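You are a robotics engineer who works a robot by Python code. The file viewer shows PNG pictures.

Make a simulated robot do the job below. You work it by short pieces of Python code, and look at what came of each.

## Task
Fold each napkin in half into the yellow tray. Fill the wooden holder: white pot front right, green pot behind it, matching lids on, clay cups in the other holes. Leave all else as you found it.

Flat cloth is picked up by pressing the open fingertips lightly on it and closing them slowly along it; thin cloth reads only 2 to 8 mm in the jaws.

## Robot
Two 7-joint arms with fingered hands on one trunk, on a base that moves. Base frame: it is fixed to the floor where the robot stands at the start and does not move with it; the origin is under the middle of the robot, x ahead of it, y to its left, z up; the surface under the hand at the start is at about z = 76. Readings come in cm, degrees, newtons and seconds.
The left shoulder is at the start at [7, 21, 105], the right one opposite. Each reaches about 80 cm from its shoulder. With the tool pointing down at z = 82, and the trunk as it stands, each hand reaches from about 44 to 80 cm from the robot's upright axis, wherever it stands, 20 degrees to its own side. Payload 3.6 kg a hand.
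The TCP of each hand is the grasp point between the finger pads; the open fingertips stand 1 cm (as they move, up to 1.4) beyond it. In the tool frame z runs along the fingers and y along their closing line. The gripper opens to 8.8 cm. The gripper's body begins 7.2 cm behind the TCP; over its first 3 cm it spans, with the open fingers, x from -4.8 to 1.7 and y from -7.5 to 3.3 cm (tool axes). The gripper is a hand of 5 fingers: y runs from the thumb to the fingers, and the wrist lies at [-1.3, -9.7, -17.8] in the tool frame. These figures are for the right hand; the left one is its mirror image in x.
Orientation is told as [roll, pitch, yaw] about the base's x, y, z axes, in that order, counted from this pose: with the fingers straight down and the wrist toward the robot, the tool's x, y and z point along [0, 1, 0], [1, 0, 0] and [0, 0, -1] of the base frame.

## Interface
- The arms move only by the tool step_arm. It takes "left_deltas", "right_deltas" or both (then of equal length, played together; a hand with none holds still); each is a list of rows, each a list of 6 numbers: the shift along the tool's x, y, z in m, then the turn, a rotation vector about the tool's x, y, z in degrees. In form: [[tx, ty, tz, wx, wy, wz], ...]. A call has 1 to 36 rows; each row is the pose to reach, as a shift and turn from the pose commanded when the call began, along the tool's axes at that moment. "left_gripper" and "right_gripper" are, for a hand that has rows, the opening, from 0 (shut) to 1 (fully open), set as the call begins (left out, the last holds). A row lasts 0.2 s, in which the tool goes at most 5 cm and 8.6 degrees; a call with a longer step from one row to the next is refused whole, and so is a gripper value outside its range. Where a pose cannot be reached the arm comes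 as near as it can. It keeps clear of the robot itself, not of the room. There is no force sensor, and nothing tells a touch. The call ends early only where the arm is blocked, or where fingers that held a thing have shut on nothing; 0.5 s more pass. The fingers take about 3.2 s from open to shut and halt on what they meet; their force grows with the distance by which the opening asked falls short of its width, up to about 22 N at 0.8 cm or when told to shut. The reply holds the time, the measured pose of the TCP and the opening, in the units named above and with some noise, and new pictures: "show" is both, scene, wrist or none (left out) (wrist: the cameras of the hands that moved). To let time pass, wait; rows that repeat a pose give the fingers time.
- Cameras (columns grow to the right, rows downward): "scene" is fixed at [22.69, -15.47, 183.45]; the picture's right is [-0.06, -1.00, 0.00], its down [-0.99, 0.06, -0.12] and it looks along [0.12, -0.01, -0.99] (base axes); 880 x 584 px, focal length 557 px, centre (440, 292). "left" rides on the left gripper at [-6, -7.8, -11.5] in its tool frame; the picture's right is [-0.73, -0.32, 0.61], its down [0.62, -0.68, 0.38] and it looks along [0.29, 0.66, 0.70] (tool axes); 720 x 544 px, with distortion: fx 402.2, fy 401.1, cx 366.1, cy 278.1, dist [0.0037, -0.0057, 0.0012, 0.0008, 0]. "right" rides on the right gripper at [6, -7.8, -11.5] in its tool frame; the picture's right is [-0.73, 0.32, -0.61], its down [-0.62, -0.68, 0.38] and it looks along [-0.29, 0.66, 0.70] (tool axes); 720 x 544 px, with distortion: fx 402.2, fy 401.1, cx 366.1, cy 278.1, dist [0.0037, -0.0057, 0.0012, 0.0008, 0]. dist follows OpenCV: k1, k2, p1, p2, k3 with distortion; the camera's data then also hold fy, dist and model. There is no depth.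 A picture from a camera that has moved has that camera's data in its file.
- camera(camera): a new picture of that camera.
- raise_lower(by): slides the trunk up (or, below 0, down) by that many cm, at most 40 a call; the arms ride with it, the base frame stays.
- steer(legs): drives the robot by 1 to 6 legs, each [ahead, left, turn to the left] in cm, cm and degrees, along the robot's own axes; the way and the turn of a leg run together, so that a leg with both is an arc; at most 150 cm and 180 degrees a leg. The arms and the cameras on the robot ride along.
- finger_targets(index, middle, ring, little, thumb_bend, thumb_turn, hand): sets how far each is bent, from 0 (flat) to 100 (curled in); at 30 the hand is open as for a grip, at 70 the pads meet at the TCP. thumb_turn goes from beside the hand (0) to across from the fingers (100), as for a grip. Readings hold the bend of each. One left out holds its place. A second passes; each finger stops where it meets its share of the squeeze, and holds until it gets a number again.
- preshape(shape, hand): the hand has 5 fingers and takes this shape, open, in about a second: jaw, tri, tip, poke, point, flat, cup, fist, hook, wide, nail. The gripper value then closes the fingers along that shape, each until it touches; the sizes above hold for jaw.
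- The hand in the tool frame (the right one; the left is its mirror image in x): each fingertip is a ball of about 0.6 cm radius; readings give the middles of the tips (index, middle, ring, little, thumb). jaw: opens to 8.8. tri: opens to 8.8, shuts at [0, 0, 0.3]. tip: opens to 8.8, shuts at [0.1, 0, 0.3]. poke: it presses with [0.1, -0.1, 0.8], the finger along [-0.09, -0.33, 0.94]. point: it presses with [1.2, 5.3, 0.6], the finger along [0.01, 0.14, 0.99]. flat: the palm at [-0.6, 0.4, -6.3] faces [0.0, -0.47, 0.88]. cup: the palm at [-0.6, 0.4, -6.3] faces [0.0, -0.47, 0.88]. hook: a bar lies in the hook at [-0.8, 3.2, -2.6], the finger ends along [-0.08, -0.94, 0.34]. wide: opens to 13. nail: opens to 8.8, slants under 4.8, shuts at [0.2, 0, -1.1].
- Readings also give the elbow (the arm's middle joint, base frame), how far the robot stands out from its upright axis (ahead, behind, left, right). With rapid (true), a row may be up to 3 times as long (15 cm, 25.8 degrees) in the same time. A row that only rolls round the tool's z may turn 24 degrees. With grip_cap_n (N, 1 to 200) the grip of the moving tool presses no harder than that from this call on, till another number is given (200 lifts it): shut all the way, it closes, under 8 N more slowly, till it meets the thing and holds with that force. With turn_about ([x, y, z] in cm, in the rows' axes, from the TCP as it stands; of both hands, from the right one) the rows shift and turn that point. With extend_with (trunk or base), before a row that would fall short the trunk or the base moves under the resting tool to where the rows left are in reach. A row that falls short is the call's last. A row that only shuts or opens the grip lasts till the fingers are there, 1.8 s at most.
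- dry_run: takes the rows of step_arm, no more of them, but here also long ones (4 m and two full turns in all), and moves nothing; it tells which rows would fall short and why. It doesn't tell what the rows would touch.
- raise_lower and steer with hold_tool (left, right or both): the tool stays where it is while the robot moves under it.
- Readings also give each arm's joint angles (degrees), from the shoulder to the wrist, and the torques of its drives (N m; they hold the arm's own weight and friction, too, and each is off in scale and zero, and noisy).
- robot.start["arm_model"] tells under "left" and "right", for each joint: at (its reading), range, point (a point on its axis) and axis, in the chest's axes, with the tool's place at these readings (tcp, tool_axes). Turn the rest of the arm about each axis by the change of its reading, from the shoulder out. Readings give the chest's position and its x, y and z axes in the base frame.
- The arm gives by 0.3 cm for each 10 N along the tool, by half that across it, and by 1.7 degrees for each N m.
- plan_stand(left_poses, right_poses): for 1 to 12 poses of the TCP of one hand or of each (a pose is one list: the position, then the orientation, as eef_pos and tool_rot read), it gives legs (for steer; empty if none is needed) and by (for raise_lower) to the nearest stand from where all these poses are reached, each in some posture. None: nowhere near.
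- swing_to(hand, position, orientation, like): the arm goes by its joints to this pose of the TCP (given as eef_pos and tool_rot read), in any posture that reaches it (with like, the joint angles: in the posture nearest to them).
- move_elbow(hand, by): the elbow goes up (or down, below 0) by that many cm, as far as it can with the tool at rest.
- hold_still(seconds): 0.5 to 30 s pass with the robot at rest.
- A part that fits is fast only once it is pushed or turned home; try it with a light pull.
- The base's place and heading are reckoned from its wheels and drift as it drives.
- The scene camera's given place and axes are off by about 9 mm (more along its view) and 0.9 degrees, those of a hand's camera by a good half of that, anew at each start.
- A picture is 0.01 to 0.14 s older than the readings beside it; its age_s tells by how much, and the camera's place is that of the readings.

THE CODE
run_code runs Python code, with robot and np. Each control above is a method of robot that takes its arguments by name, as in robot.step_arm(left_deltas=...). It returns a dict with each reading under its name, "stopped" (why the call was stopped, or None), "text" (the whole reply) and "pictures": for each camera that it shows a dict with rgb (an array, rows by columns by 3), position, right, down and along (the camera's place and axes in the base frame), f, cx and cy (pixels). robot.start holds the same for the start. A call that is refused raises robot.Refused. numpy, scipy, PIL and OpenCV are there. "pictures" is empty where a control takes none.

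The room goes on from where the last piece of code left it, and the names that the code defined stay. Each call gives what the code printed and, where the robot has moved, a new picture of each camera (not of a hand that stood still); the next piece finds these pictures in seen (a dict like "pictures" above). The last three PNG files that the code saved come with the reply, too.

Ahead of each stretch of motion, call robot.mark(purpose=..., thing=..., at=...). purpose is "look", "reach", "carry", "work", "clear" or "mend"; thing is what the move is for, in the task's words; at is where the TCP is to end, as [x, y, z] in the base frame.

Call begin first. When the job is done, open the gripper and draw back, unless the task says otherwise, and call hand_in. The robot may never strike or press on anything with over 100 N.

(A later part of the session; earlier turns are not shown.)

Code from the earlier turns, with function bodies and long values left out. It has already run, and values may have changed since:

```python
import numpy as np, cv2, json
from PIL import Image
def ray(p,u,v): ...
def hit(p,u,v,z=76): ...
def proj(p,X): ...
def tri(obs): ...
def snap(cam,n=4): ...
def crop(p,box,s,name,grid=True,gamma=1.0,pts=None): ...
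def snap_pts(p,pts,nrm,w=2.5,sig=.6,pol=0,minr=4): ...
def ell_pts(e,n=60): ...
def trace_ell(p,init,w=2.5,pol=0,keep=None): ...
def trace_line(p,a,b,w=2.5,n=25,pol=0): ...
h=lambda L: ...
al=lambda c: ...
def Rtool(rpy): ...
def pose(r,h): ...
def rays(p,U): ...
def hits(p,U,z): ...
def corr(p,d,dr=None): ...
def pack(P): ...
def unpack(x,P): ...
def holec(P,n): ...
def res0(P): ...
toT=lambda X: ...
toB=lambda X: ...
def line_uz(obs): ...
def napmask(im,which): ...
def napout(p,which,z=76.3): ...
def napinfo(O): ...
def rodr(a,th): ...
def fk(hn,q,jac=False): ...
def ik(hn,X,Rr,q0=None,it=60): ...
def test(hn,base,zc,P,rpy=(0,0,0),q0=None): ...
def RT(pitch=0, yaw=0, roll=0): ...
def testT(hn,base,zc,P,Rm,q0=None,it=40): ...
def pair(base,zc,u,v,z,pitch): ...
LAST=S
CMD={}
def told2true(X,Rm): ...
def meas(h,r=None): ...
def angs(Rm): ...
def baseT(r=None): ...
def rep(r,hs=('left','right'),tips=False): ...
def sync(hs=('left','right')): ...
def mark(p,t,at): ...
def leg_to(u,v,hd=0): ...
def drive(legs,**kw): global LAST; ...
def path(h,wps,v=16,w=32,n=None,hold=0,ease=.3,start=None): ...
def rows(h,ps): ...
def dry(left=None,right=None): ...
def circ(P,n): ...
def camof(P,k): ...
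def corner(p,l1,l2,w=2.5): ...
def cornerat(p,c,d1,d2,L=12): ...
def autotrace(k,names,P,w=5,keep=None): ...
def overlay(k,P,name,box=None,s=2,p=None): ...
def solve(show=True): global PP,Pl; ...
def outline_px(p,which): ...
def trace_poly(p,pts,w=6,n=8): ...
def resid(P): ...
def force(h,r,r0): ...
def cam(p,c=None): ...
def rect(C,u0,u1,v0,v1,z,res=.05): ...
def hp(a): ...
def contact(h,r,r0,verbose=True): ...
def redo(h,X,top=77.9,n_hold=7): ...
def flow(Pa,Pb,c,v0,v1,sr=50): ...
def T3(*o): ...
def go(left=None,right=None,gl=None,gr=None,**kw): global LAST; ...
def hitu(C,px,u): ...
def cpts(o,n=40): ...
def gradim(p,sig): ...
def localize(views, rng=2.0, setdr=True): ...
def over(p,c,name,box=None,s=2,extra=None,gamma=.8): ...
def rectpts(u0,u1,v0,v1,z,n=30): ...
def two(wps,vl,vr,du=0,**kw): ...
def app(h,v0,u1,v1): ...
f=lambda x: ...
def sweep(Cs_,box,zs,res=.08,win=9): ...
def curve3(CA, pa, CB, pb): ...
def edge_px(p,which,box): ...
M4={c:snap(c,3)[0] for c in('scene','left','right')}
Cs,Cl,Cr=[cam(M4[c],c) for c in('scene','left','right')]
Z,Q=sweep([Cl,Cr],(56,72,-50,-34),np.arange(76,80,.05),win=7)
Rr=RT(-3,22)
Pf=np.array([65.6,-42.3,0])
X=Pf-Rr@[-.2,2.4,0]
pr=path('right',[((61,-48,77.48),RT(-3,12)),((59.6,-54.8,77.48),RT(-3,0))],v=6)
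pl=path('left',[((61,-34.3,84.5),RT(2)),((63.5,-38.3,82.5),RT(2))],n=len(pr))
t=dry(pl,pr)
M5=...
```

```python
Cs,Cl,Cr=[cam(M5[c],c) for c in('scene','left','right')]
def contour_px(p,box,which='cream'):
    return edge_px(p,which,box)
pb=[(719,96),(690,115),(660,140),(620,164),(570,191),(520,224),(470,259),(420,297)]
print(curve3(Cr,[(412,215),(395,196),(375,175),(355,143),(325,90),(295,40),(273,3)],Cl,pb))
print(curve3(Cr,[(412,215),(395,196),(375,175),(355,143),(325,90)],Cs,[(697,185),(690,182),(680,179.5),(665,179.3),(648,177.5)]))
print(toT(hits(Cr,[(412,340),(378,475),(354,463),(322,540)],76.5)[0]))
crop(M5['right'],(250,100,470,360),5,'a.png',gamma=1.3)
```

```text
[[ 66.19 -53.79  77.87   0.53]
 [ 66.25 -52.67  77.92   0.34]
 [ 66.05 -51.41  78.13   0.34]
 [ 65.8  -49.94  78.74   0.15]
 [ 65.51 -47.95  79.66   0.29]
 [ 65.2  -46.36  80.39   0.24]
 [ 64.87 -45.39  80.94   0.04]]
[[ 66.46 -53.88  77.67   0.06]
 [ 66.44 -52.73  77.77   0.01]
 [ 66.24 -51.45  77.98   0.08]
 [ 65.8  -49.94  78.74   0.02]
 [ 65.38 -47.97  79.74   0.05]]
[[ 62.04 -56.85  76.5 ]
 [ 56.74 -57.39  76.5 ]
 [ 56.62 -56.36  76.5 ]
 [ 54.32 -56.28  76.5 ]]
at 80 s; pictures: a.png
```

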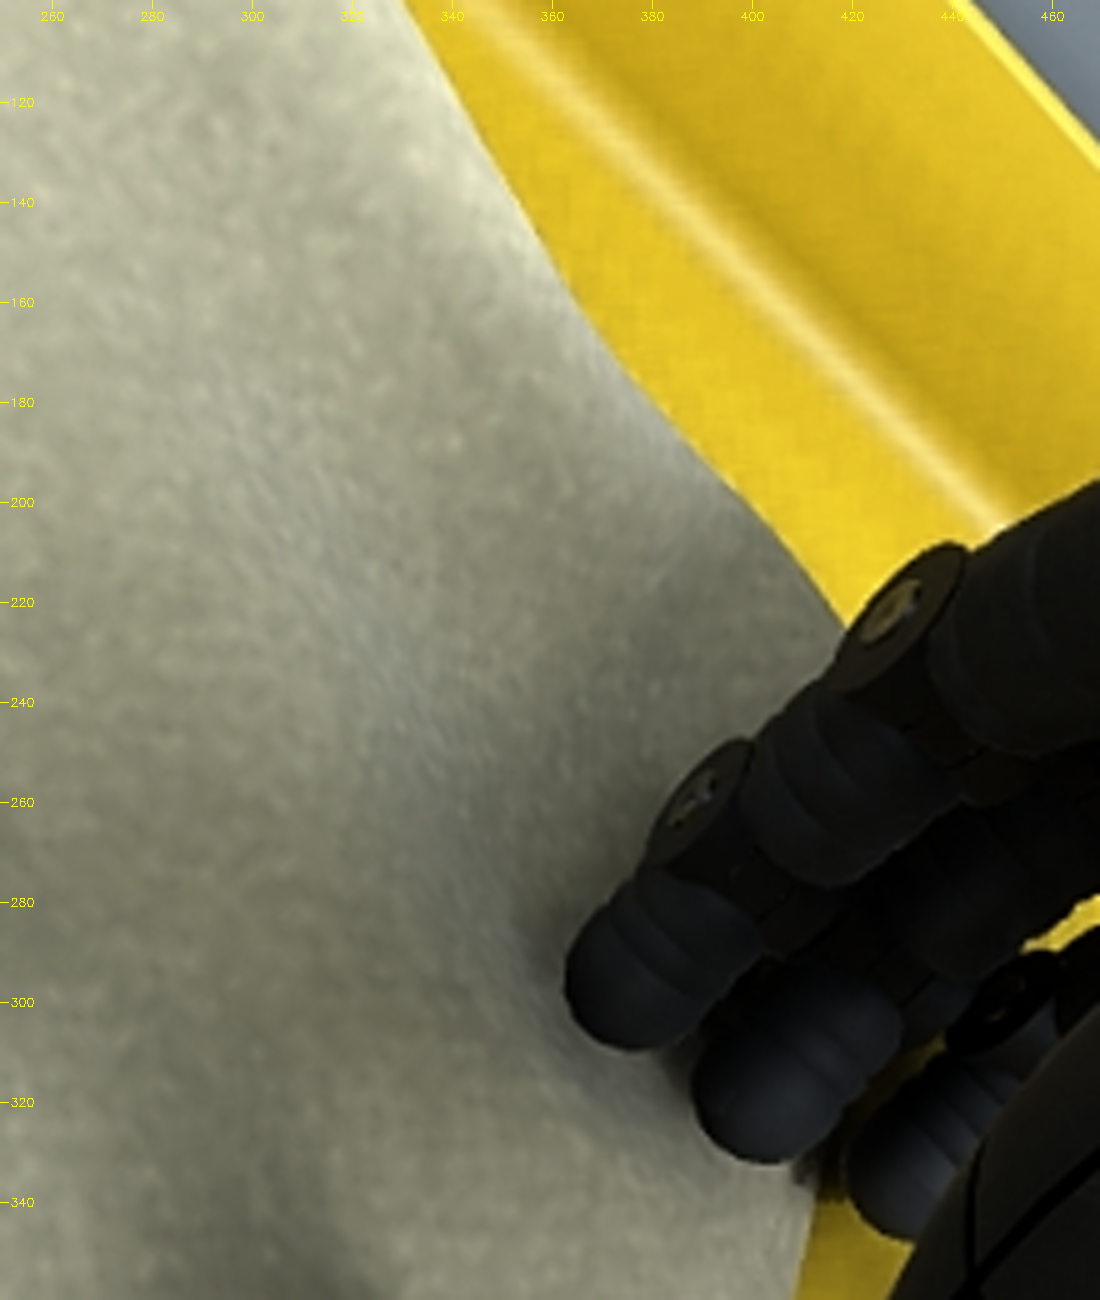

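```python
mark('mend','cream napkin',(65.3,-54.4,77.55))
pr=path('right',[((60.3,-54.7,79.2),RT(-2)),((64.3,-54.5,80),RT(0)),((65.4,-54.4,79),RT(0)),((65.4,-54.4,77.55),RT(0))],v=7)
t=dry(None,pr);print(t)
if t.startswith('every'):
    rep(go(None,pr),hs=['right'])
    M6=snap('right',2)[0];crop(M6,(250,200,500,480),3,'a.png')
    rep(go(None,[CMD['right']]*2,None,0,grip_cap_n=7),hs=['right'],tips=True)
    M7={c:snap(c,2)[0] for c in('left','right')};crop(M7['right'],(250,200,500,480),3,'b.png')
```

```text
every row is in reach
right fingertips at the last pose, as now bent (base frame): [[56.6, -66.1, 77.3], [56.3, -67.5, 77.3], [56.2, -68.9, 77.5], [56.0, -70.2, 78.6], [51.9, -65.8, 77.3]]
t 83.2 stopped None base [ -7.93 -35.9   -5.29] chest z 105.03
  right [ 65.43 -54.4   77.56] p/y/r [-0.    0.21  0.1 ] w 3.53 q [84.0, 8.0, -103.0, 31.0, 83.0, -43.0, 26.0] tq [17.66, 0.04, 3.4, -0.76, -0.15, 0.44, 0.06]
     off cmd [0.03 0.   0.01]
  !! ["right joints allow a turn about the tool's z of: [20.0, -10.0]"]
t 85.9 stopped None base [ -7.93 -35.9   -5.29] chest z 105.04
  right [ 65.39 -54.35  77.73] p/y/r [0.1  0.21 0.1 ] w 0.0 q [84.0, 8.0, -103.0, 31.0, 83.0, -43.0, 25.0] tq [15.22, -0.08, 2.54, -0.92, -0.09, 0.15, 0.02]
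     off cmd [-0.01  0.05  0.18]
     tips [[0.58, 0.59, 0.52], [-0.89, 0.54, 0.47], [-2.28, -0.09, -0.03], [-3.58, 0.03, -1.01], [0.05, -0.62, 0.5]] [66.0, 70.0, 72.0, 72.0, 19.0, 100.0]
  !! ["right joints allow a turn about the tool's z of: [20.0, -10.0]"]
at 86 s; pictures: scene, right, a.png, b.png
```

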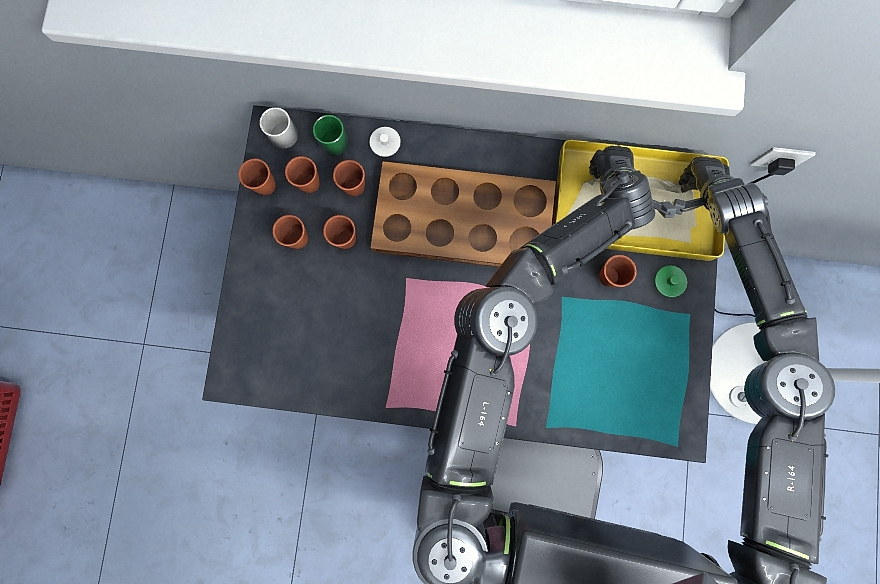

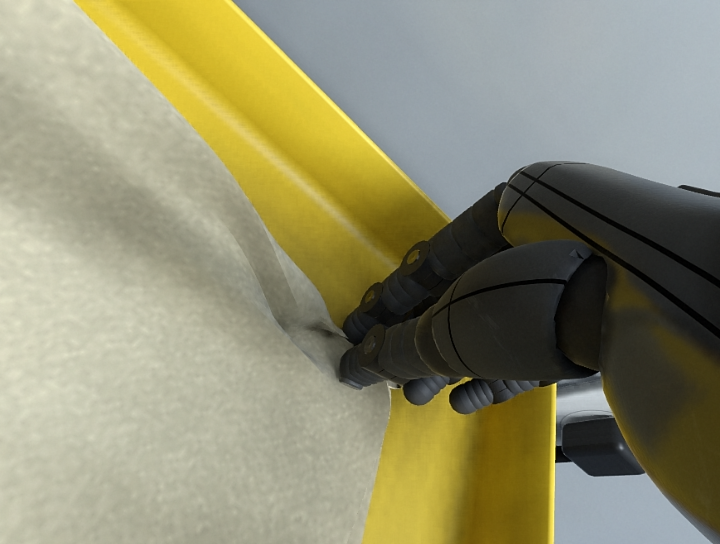

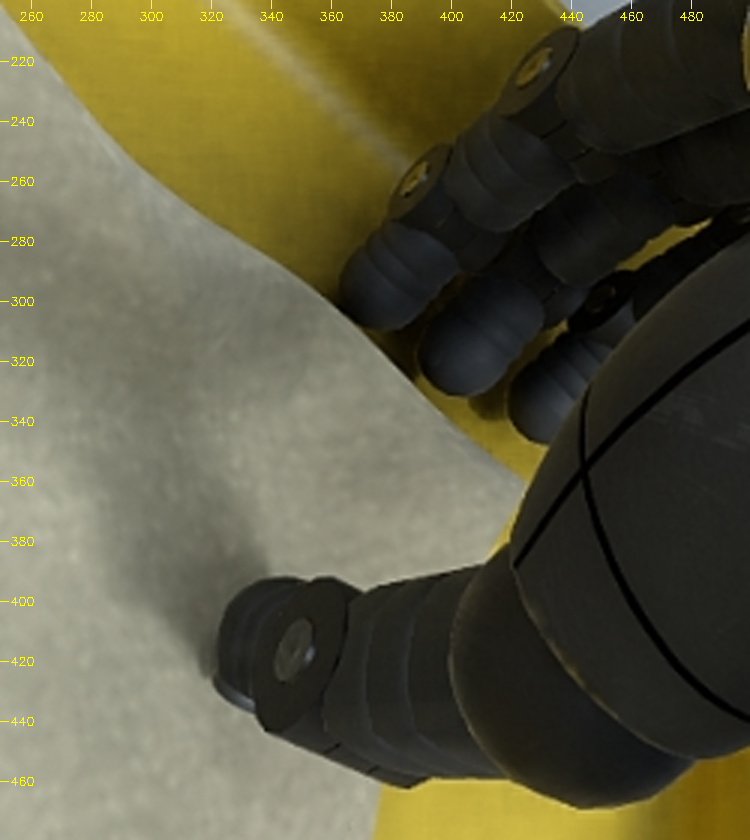

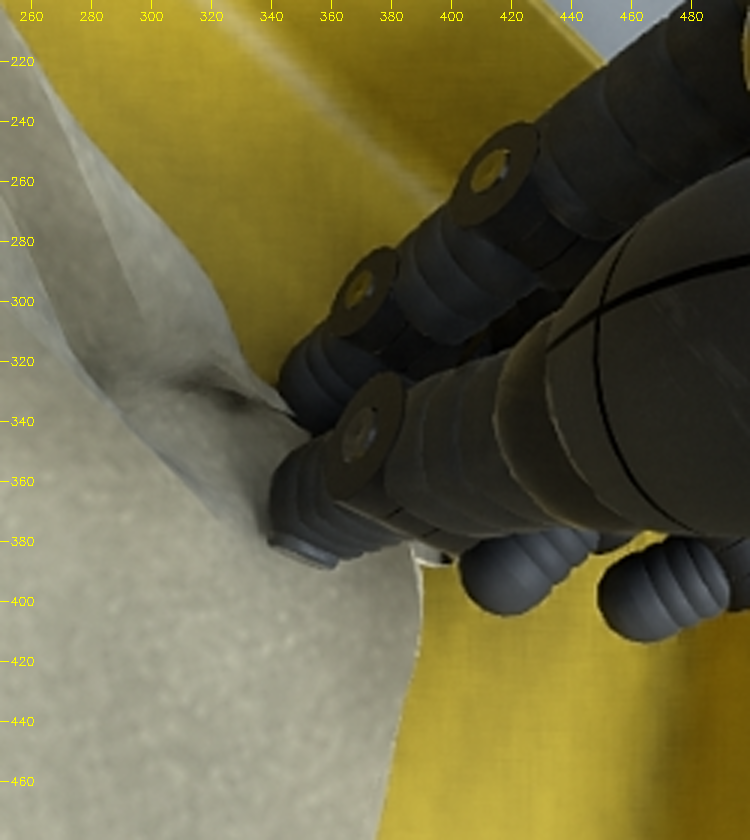

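```python
mark('mend','cream napkin',(58,-54.8,87))
pr=path('right',[((64.8,-54.5,80.5),RT(0)),((62,-54.7,84),RT(0)),((59,-54.8,87),RT(0))],v=6)
pl=path('left',[((63.3,-38,83),RT(1)),((61.8,-37.4,84.5),RT(0)),((59,-37.1,87),RT(0))],n=len(pr))
t=dry(pl,pr);print(t,len(pl))
if t.startswith('every'):
    rep(go(pl,pr),tips=True)
    M8={c:snap(c,3)[0] for c in('scene','left','right')}
    crop(M8['scene'],(535,130,755,280),6,'a.png',gamma=1.2)
```

```text
every row is in reach
left fingertips at the last pose, as now bent (base frame): [[51.4, -48.6, 86.6], [51.6, -47.2, 86.6], [51.4, -45.7, 87.0], [51.8, -44.5, 88.0], [50.4, -47.8, 86.6]]
right fingertips at the last pose, as now bent (base frame): [[48.6, -64.9, 86.5], [48.2, -66.4, 86.5], [47.4, -67.6, 87.0], [47.2, -68.9, 88.0], [47.3, -65.2, 86.6]] 14
t 89.7 stopped None base [ -7.93 -35.9   -5.29] chest z 105.03
  left [ 59.1  -37.05  86.98] p/y/r [-0.   -0.19  0.3 ] w 0.0 q [102.0, 14.0, -111.0, 70.0, 72.0, -60.0, 70.0] tq [17.52, 0.68, 5.44, -1.52, -0.39, 0.15, 0.05]
     off cmd [ 0.1   0.05 -0.02]
     tips [[-0.51, 0.26, 0.41], [0.94, 0.35, 0.41], [2.32, -0.15, 0.03], [3.55, 0.0, -1.06], [0.09, -0.88, 0.39]] [68.0, 70.0, 72.0, 72.0, 70.0, 100.0]
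  right [ 58.96 -54.73  87.03] p/y/r [-0.    0.21  0.1 ] w 0.0 q [101.0, 26.0, -109.0, 72.0, 76.0, -52.0, 48.0] tq [15.59, -0.77, 6.27, -1.81, -0.19, 0.35, 0.0]
     off cmd [-0.04  0.07  0.03]
     tips [[0.51, 0.7, 0.45], [-0.89, 0.54, 0.47], [-2.28, -0.09, -0.03], [-3.58, 0.03, -1.01], [0.05, -0.62, 0.5]] [66.0, 69.0, 72.0, 72.0, 32.0, 100.0]
  !! ["left joints allow a turn about the tool's z of: [80.0, -50.0]", "right joints allow a turn about the tool's z of: [70.0, -70.0]"]
at 91 s; pictures: scene, right, left, a.png
```

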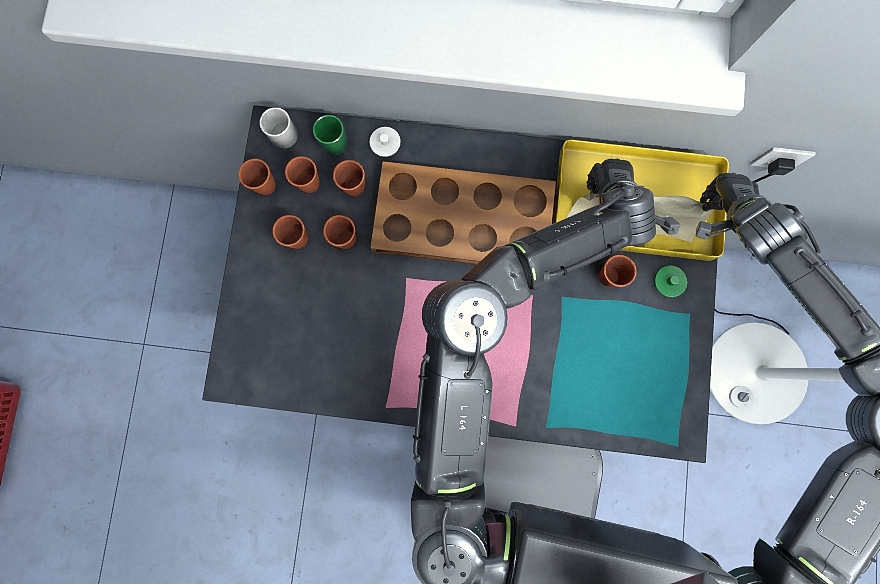

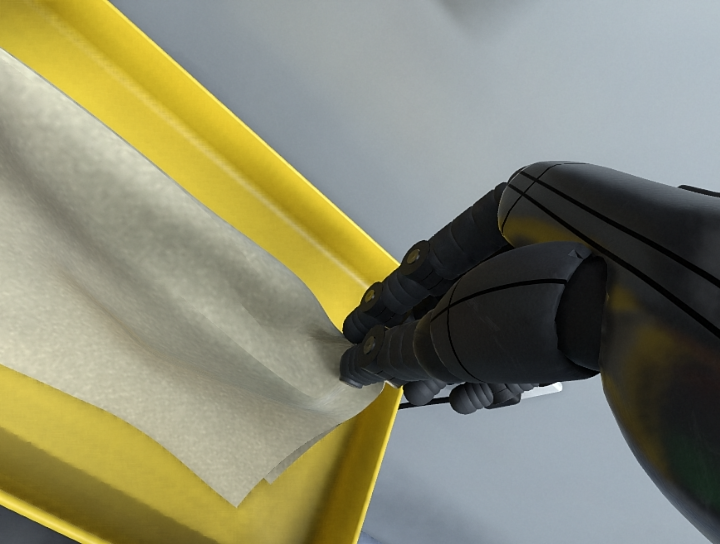

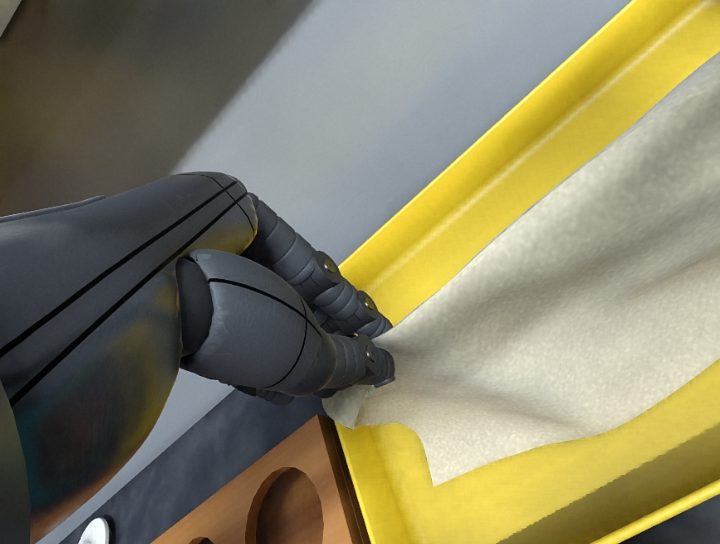

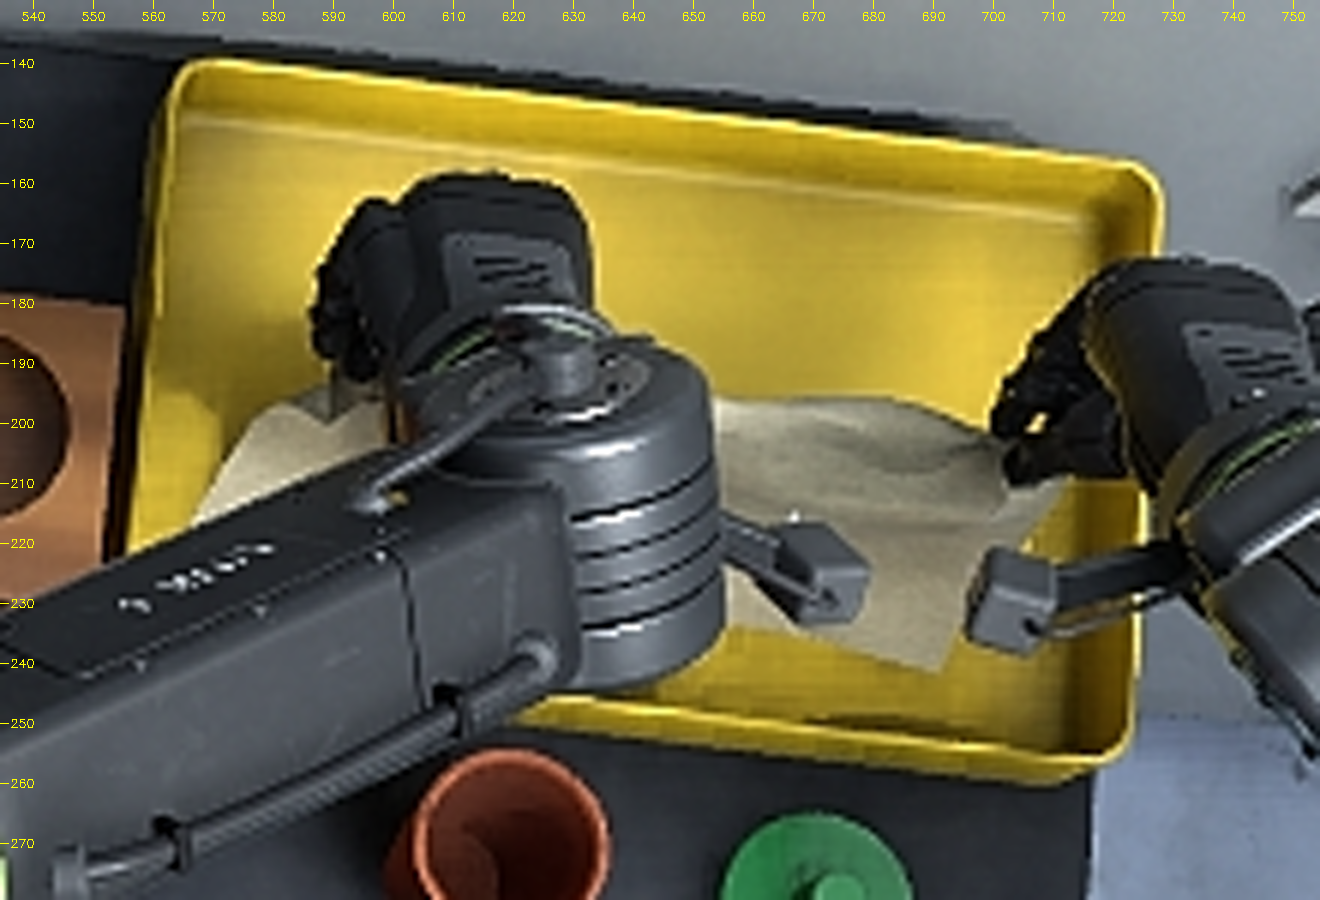

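```python
mark('mend','cream napkin',(53,-55.2,92.5))
pr=path('right',[((56.5,-55.1,90.5),RT(0)),((53,-55.2,92.5),RT(0))],v=7)
pl=path('left',[((56.5,-36.6,90.5),RT(0)),((53,-36.5,92.5),RT(0))],n=len(pr))
t=dry(pl,pr);print(t,len(pl))
if t.startswith('every'):
    rep(go(pl,pr),tips=True)
    M9={c:snap(c,3)[0] for c in('scene','left','right')}
    crop(M9['scene'],(535,130,755,280),6,'a.png',gamma=1.2)
    crop(M9['left'],(280,250,720,544),3,'b.png',gamma=1.2)
```

```text
every row is in reach
left fingertips at the last pose, as now bent (base frame): [[45.6, -46.9, 92.1], [45.8, -45.5, 92.1], [45.6, -44.0, 92.5], [46.0, -42.8, 93.5], [44.6, -46.1, 92.1]]
right fingertips at the last pose, as now bent (base frame): [[42.7, -64.2, 92.0], [42.2, -65.7, 92.0], [41.4, -66.9, 92.5], [41.2, -68.2, 93.5], [41.3, -64.5, 92.1]] 9
t 94.0 stopped None base [ -7.93 -35.9   -5.29] chest z 104.98
  left [ 53.11 -36.52  92.45] p/y/r [-0.   -0.19  0.3 ] w 0.0 q [111.0, 21.0, -110.0, 88.0, 74.0, -68.0, 78.0] tq [16.65, 2.06, 5.6, -1.67, -0.49, -0.28, 0.03]
     off cmd [ 0.11 -0.02 -0.05]
     tips [[-0.54, 0.4, 0.35], [0.94, 0.35, 0.41], [2.32, -0.15, 0.03], [3.55, 0.0, -1.06], [0.09, -0.88, 0.39]] [68.0, 70.0, 72.0, 72.0, 70.0, 100.0]
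  right [ 52.99 -55.13  92.46] p/y/r [0.1  0.21 0.1 ] w 0.0 q [110.0, 36.0, -109.0, 90.0, 76.0, -59.0, 56.0] tq [14.65, 0.09, 6.24, -2.07, -0.41, -0.12, -0.05]
     off cmd [-0.01  0.07 -0.04]
     tips [[0.51, 0.7, 0.45], [-0.89, 0.54, 0.47], [-2.28, -0.09, -0.03], [-3.58, 0.03, -1.01], [0.05, -0.62, 0.5]] [66.0, 69.0, 72.0, 72.0, 32.0, 100.0]
  !! ["left joints allow a turn about the tool's z of: [100.0, -60.0]", "right joints allow a turn about the tool's z of: [70.0, -90.0]"]
at 94 s; pictures: scene, right, left, a.png, b.png
```

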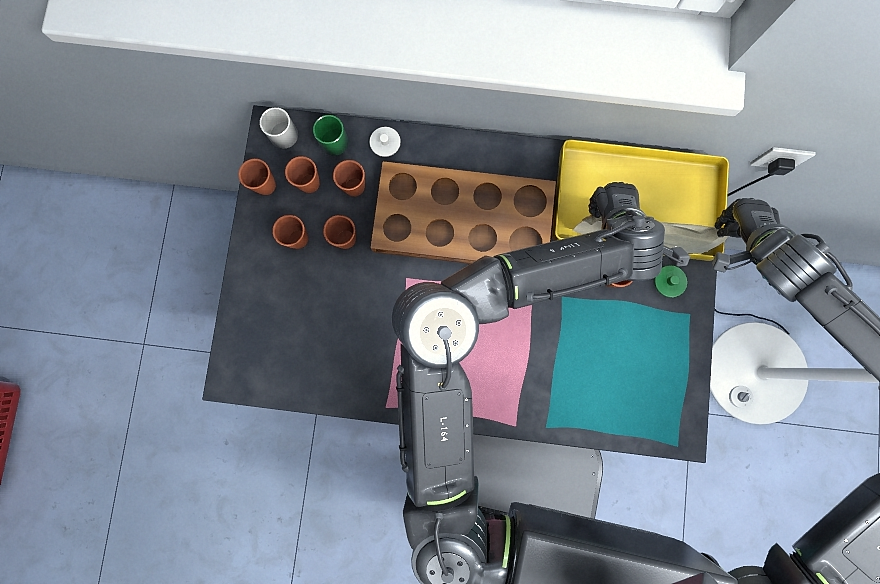

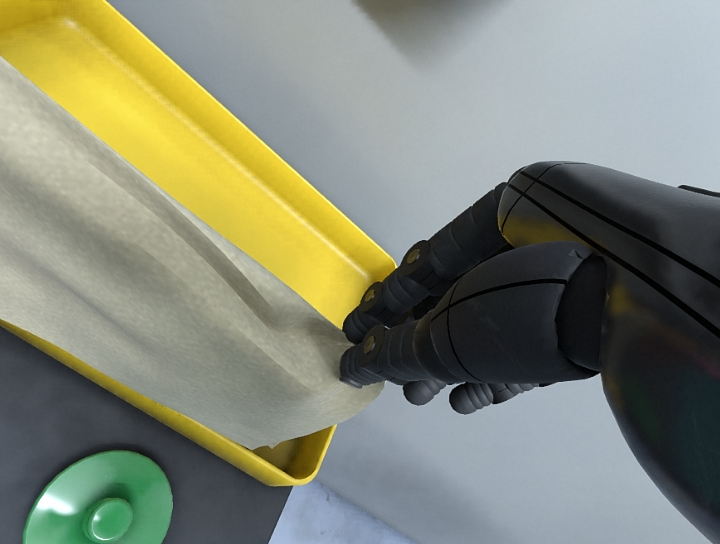

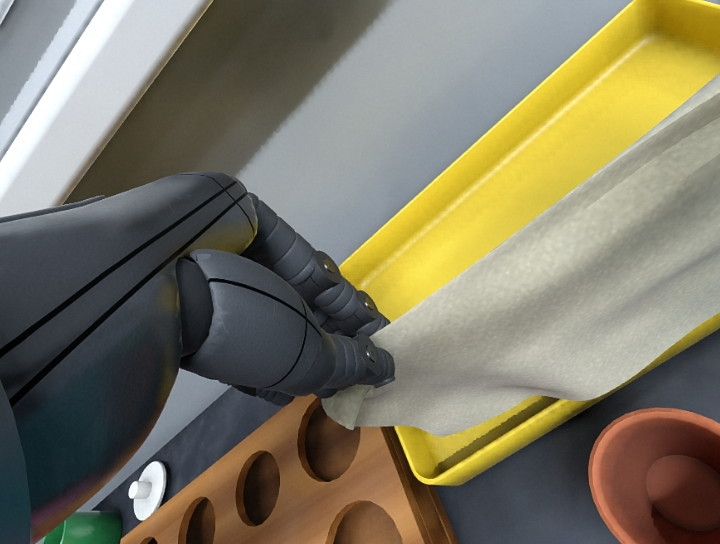

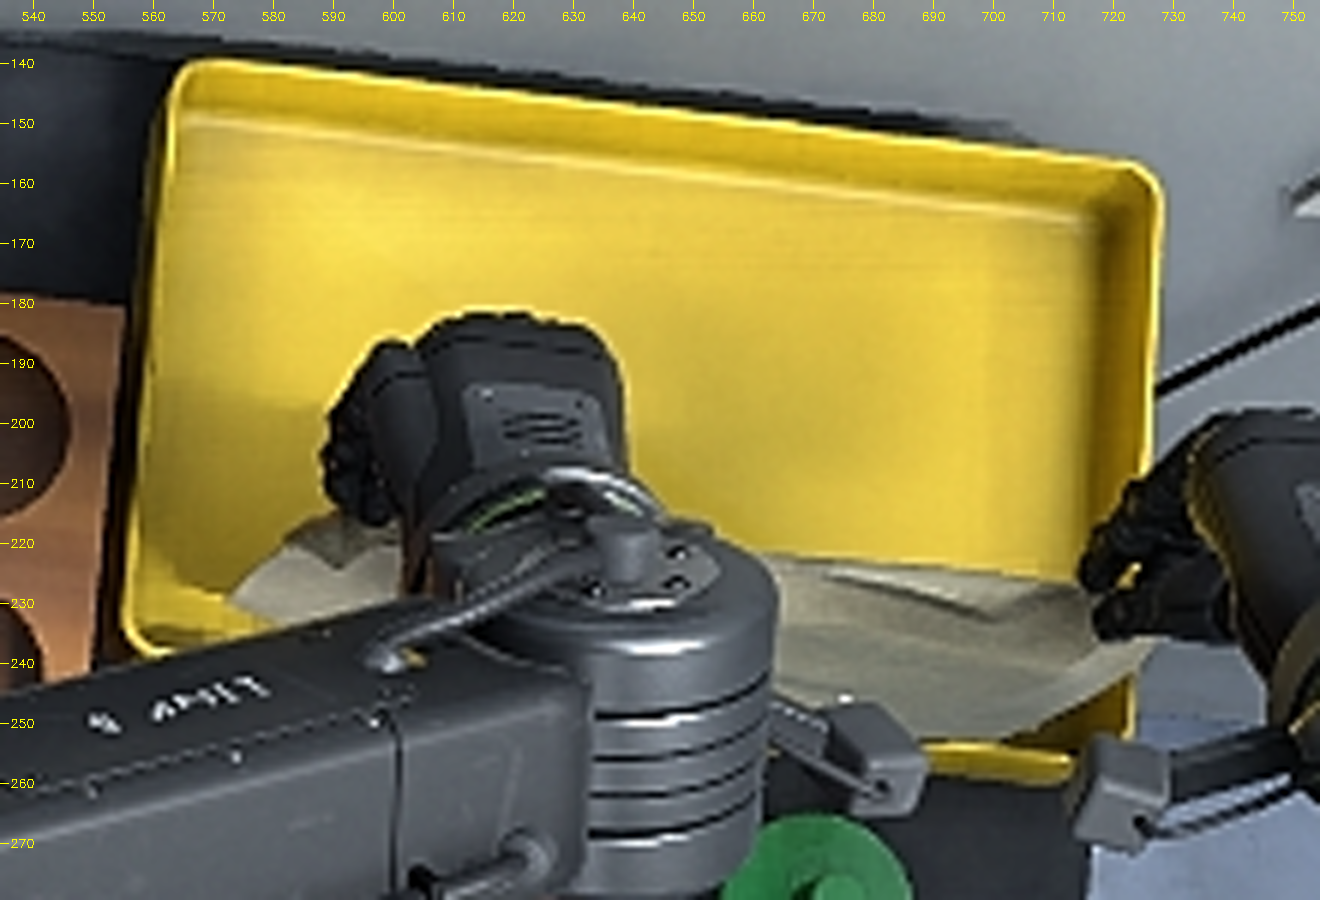

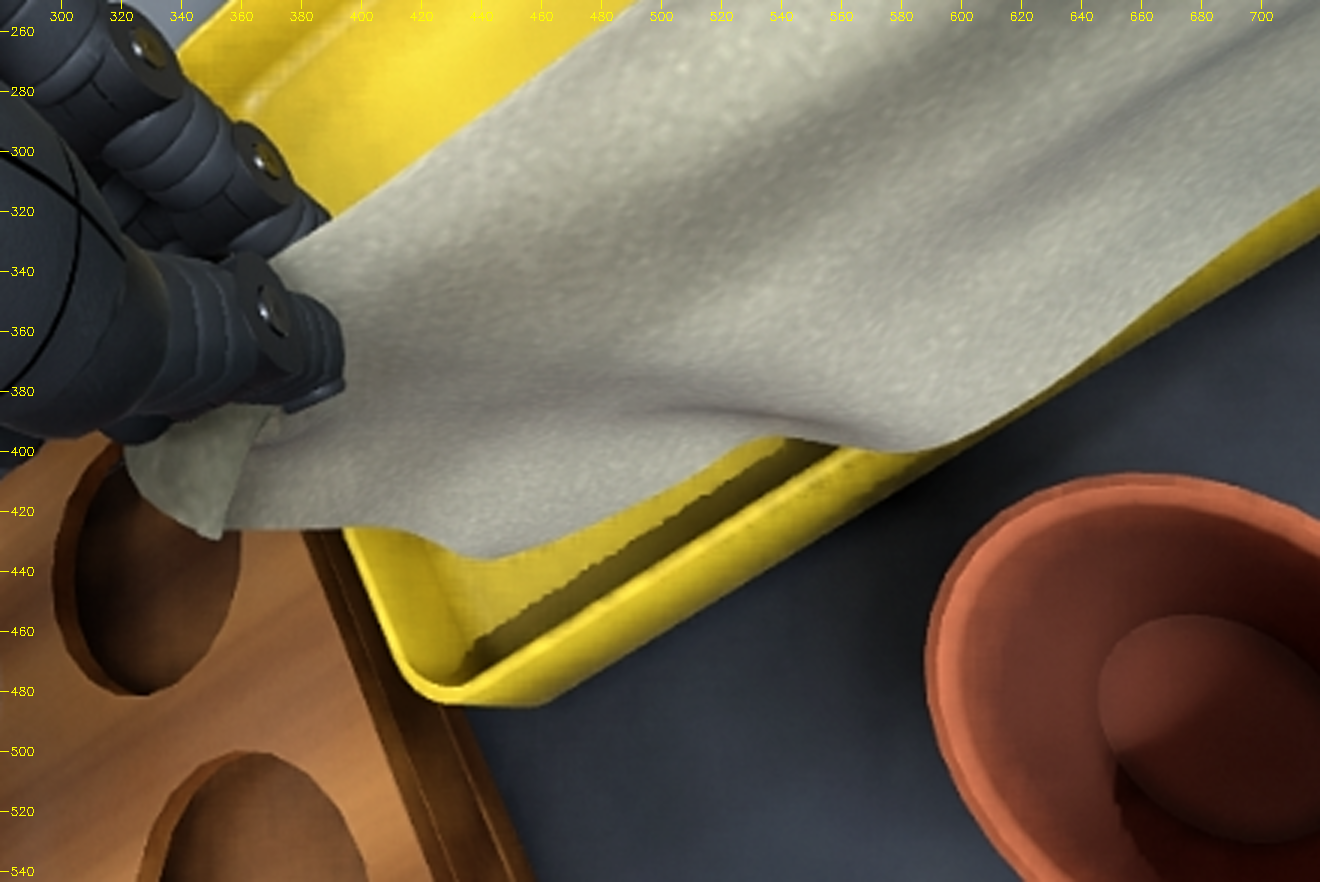

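```python
mark('mend','cream napkin',(66.9,-55.0,78.4))
vl,vr=9.25,-9.25
pl,pr=two([(51.0,-45.8,92.3,0),(50.9,-45.8,89.8,0),(56,-45.8,87.6,2),(62,-45.8,83.8,7),(65.3,-45.8,80.6,10),(66.9,-45.8,78.4,12)],vl,vr,0,v=9,ease=.2)
t=dry(pl,pr);print(t,len(pl))
if t.startswith('every'):
    rep(go(pl,pr))
    B={c:snap(c,3)[0] for c in('scene','left','right')}
    crop(B['scene'],(540,120,760,290),5,'c.png',gamma=1.0)
```

```text
every row is in reach
left fingertips at the last pose, as now bent (base frame): [[59.4, -49.5, 78.1], [59.6, -48.1, 78.0], [59.2, -46.6, 78.3], [59.5, -45.4, 79.3], [58.3, -48.7, 77.8]]
right fingertips at the last pose, as now bent (base frame): [[56.5, -66.7, 78.1], [56.0, -68.1, 78.0], [55.1, -69.3, 78.4], [54.7, -70.6, 79.4], [55.1, -66.9, 77.9]] 18
t 98.4 stopped None base [ -7.93 -35.9   -5.29] chest z 105.06
  left [ 66.99 -36.49  78.36] p/y/r [11.8  -0.19 -0.1 ] w 0.0 q [88.0, 6.0, -114.0, 46.0, 56.0, -43.0, 72.0] tq [18.22, 0.7, 3.96, -1.86, -0.37, 0.06, -0.01]
     off cmd [ 0.09  0.06 -0.04]
  right [ 67.   -54.99  78.44] p/y/r [11.9   0.21  0.1 ] w 0.0 q [86.0, 14.0, -109.0, 44.0, 67.0, -32.0, 47.0] tq [17.05, 0.19, 4.06, -2.16, -0.35, 0.28, 0.03]
     off cmd [0.1  0.06 0.04]
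  !! ["left joints allow a turn about the tool's z of: [20.0, -30.0]", "right joints allow a turn about the tool's z of: [40.0, 0.0]"]
at 98 s; pictures: scene, right, left, c.png
```

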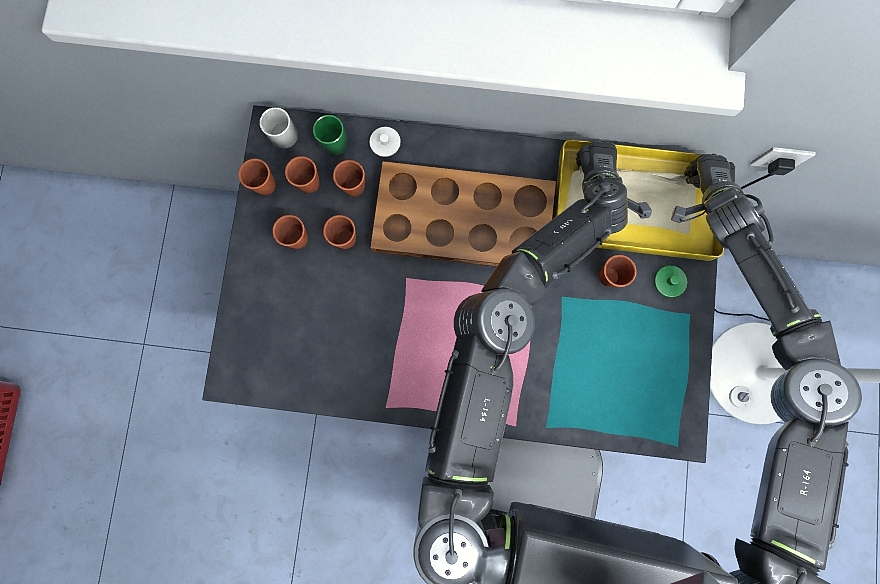

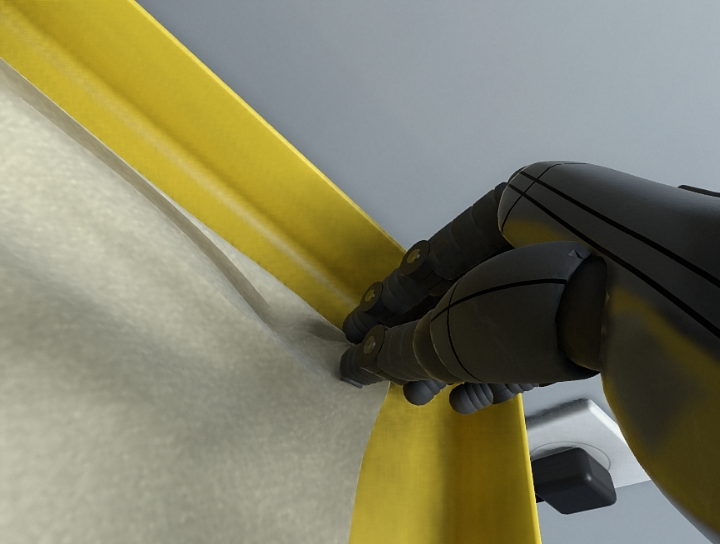

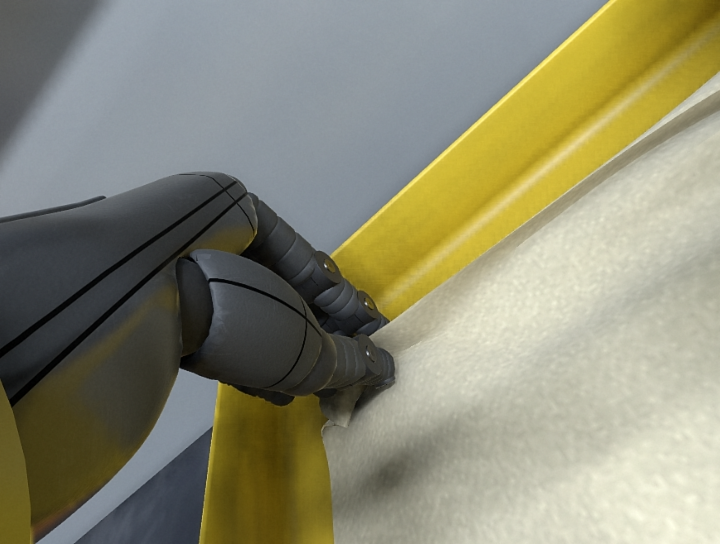

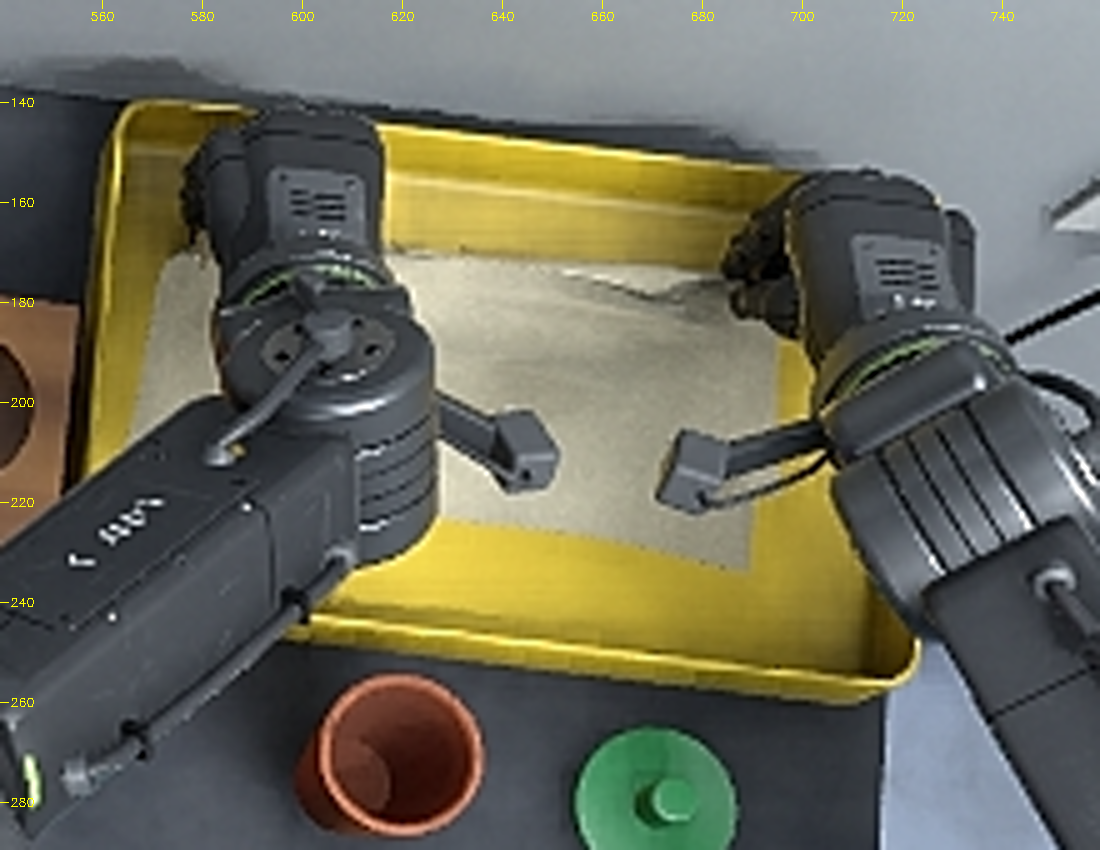

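```python
mark('clear','cream napkin',(50,-55,88))
pl,pr=two([(66.8,-45.8,79.6,11),(65.5,-45.8,83,10),(58,-45.5,87,5),(50,-45,88,2)],vl,vr,0,v=12)
pl=[CMD['left']]*4+pl;pr=[CMD['right']]*4+pr
rep(go(pl,pr,.32,.32))
N0={c:snap(c,10)[0] for c in('scene','left','right')}
def hmap(N,box=(53,72,-60,-31),zs=np.arange(76,80,.05),name='a.png',zr=76.8):
    Cl,Cr=cam(N['left']),cam(N['right']);Z,Q=sweep([Cl,Cr],box,zs,win=7)
    for u in np.arange(70,54,-1): print(u,' '.join('%4.1f'%(Z[int((box[1]-u)/.08),int((box[3]-v)/.08)]-76) if Q[int((box[1]-u)/.08),int((box[3]-v)/.08)]>.3 else '  . ' for v in np.arange(-33,-59,-1.25)))
    im=cv2.applyColorMap(np.clip((Z-76.2)/2.5*255,0,255).astype(np.uint8),cv2.COLORMAP_TURBO)[...,::-1]*(Q>.25)[...,None]
    Image.fromarray(cv2.resize(np.vstack([np.hstack([im.astype(np.uint8),rect(cam(N['scene'],'scene'),*box,zr,.08)]),np.hstack([rect(Cl,*box,zr,.08),rect(Cr,*box,zr,.08)])]),None,fx=2,fy=2)).save(name)
hmap(N0)
```

```text
t 103.3 stopped None base [ -7.93 -35.9   -5.29] chest z 105.02
  left [ 50.07 -35.71  87.99] p/y/r [ 2.1   0.01 -0.  ] w 2.68 q [109.0, 24.0, -113.0, 100.0, 64.0, -68.0, 90.0] tq [15.75, 0.03, 6.14, -1.08, -0.4, -0.07, 0.0]
     off cmd [ 0.07  0.04 -0.01]
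  right [ 50.03 -54.17  87.96] p/y/r [ 2.3  -0.09 -0.2 ] w 2.81 q [108.0, 38.0, -113.0, 102.0, 64.0, -57.0, 69.0] tq [13.94, -0.63, 6.69, -1.09, -0.35, 0.13, 0.01]
     off cmd [ 0.03  0.08 -0.04]
  !! ["left joints allow a turn about the tool's z of: [120.0, -70.0]", "right joints allow a turn about the tool's z of: [90.0, -100.0]"]
70  0.0  0.7  1.6  1.8  3.9  3.9  3.9  3.9  3.9  3.9  3.9  3.9  3.9  3.9  3.9  3.9  1.1  1.6  1.6  1.3   . 
69  0.0  0.9  1.7  1.9  1.8  1.8  1.6  1.3  1.3  1.4  1.2  1.2  1.3  1.3  1.2  1.1  1.1  1.3  2.0  1.7   . 
68  0.0  0.6  1.5  1.8  2.0  3.1  1.7  1.5  1.5  1.5  1.8  2.0  2.2  1.6  1.3  1.3  1.0  1.0  2.0  1.4  1.0
67  0.5  0.8  1.3  1.4  1.4  3.5  3.1  2.9  0.9  2.8  0.9  0.9  2.8  2.5  0.9  0.9  0.8  0.8  1.1  1.2  1.5
66  0.4  0.8  1.0  1.1  1.2  3.8  0.9  0.7  0.6  0.6  0.7  0.7  0.7  0.8  0.8  0.9  0.9  0.9  0.9  0.9   . 
65  0.4  0.6  0.8  1.0  1.2  1.2  0.9  0.6  0.5  0.5  0.5  0.6  0.5  0.5  0.6  0.6  0.7  0.7  0.7  0.7   . 
64  0.1  0.6  0.8  0.9  1.1  1.2  0.9  0.7  0.5  0.5  0.6  0.6  0.5  0.5  0.5  0.5  0.6  0.6  0.6  3.2  3.3
63  0.3  0.6  0.8  0.9  1.0  1.1  1.0  0.8  0.6  0.6  0.6  0.6  0.6  0.5  0.5  0.5  0.6  0.6  0.6  3.7  3.8
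62  0.5  0.5  0.6  0.7  0.8  1.0  1.0  0.8  0.6  0.5  0.5  0.5  0.5  0.5  0.5  0.5  0.6  0.6  0.6  3.9  3.9
61  3.6  0.5  0.5  0.6  0.7  0.9  0.9  0.8  0.6  0.5  0.5  0.5  0.5  0.5  0.5  0.5  0.6  0.5  0.6  0.2   . 
60   .   3.9  0.5  0.5  0.6  0.8  0.9  0.7  0.6  0.6  0.6  0.5  0.5  0.5  0.5  0.5  0.6  0.6  0.8  0.8   . 
59   .    .   0.4  0.5  0.6  0.6  0.8  0.7  0.6  0.6  0.6  0.6  0.6  0.5  0.6  0.6  0.5  0.6  1.7  1.3  0.8
58   .    .   0.0  0.5  0.5  0.6  0.6  0.6  0.6  0.6  0.6  0.6  0.5  0.6  0.6  0.6  0.4   .   2.4  1.6   . 
57   .    .   0.0  0.9  0.6  0.2  0.4  0.4  0.6  0.7  0.7  0.6  0.6  0.4  0.4  0.4  0.2   .    .   2.2   . 
56   .    .    .   1.8  2.5  0.4  0.4  0.4  1.0  1.3  0.7  0.9  0.7  0.4  0.4  1.2   .    .    .    .    . 
55   .    .    .    .   3.1  2.7  1.1  1.2  1.6  1.7  2.2  1.9  1.8  2.1  2.3  2.4   .    .    .    .    .
at 103 s; pictures: scene, right, left, a.png
```

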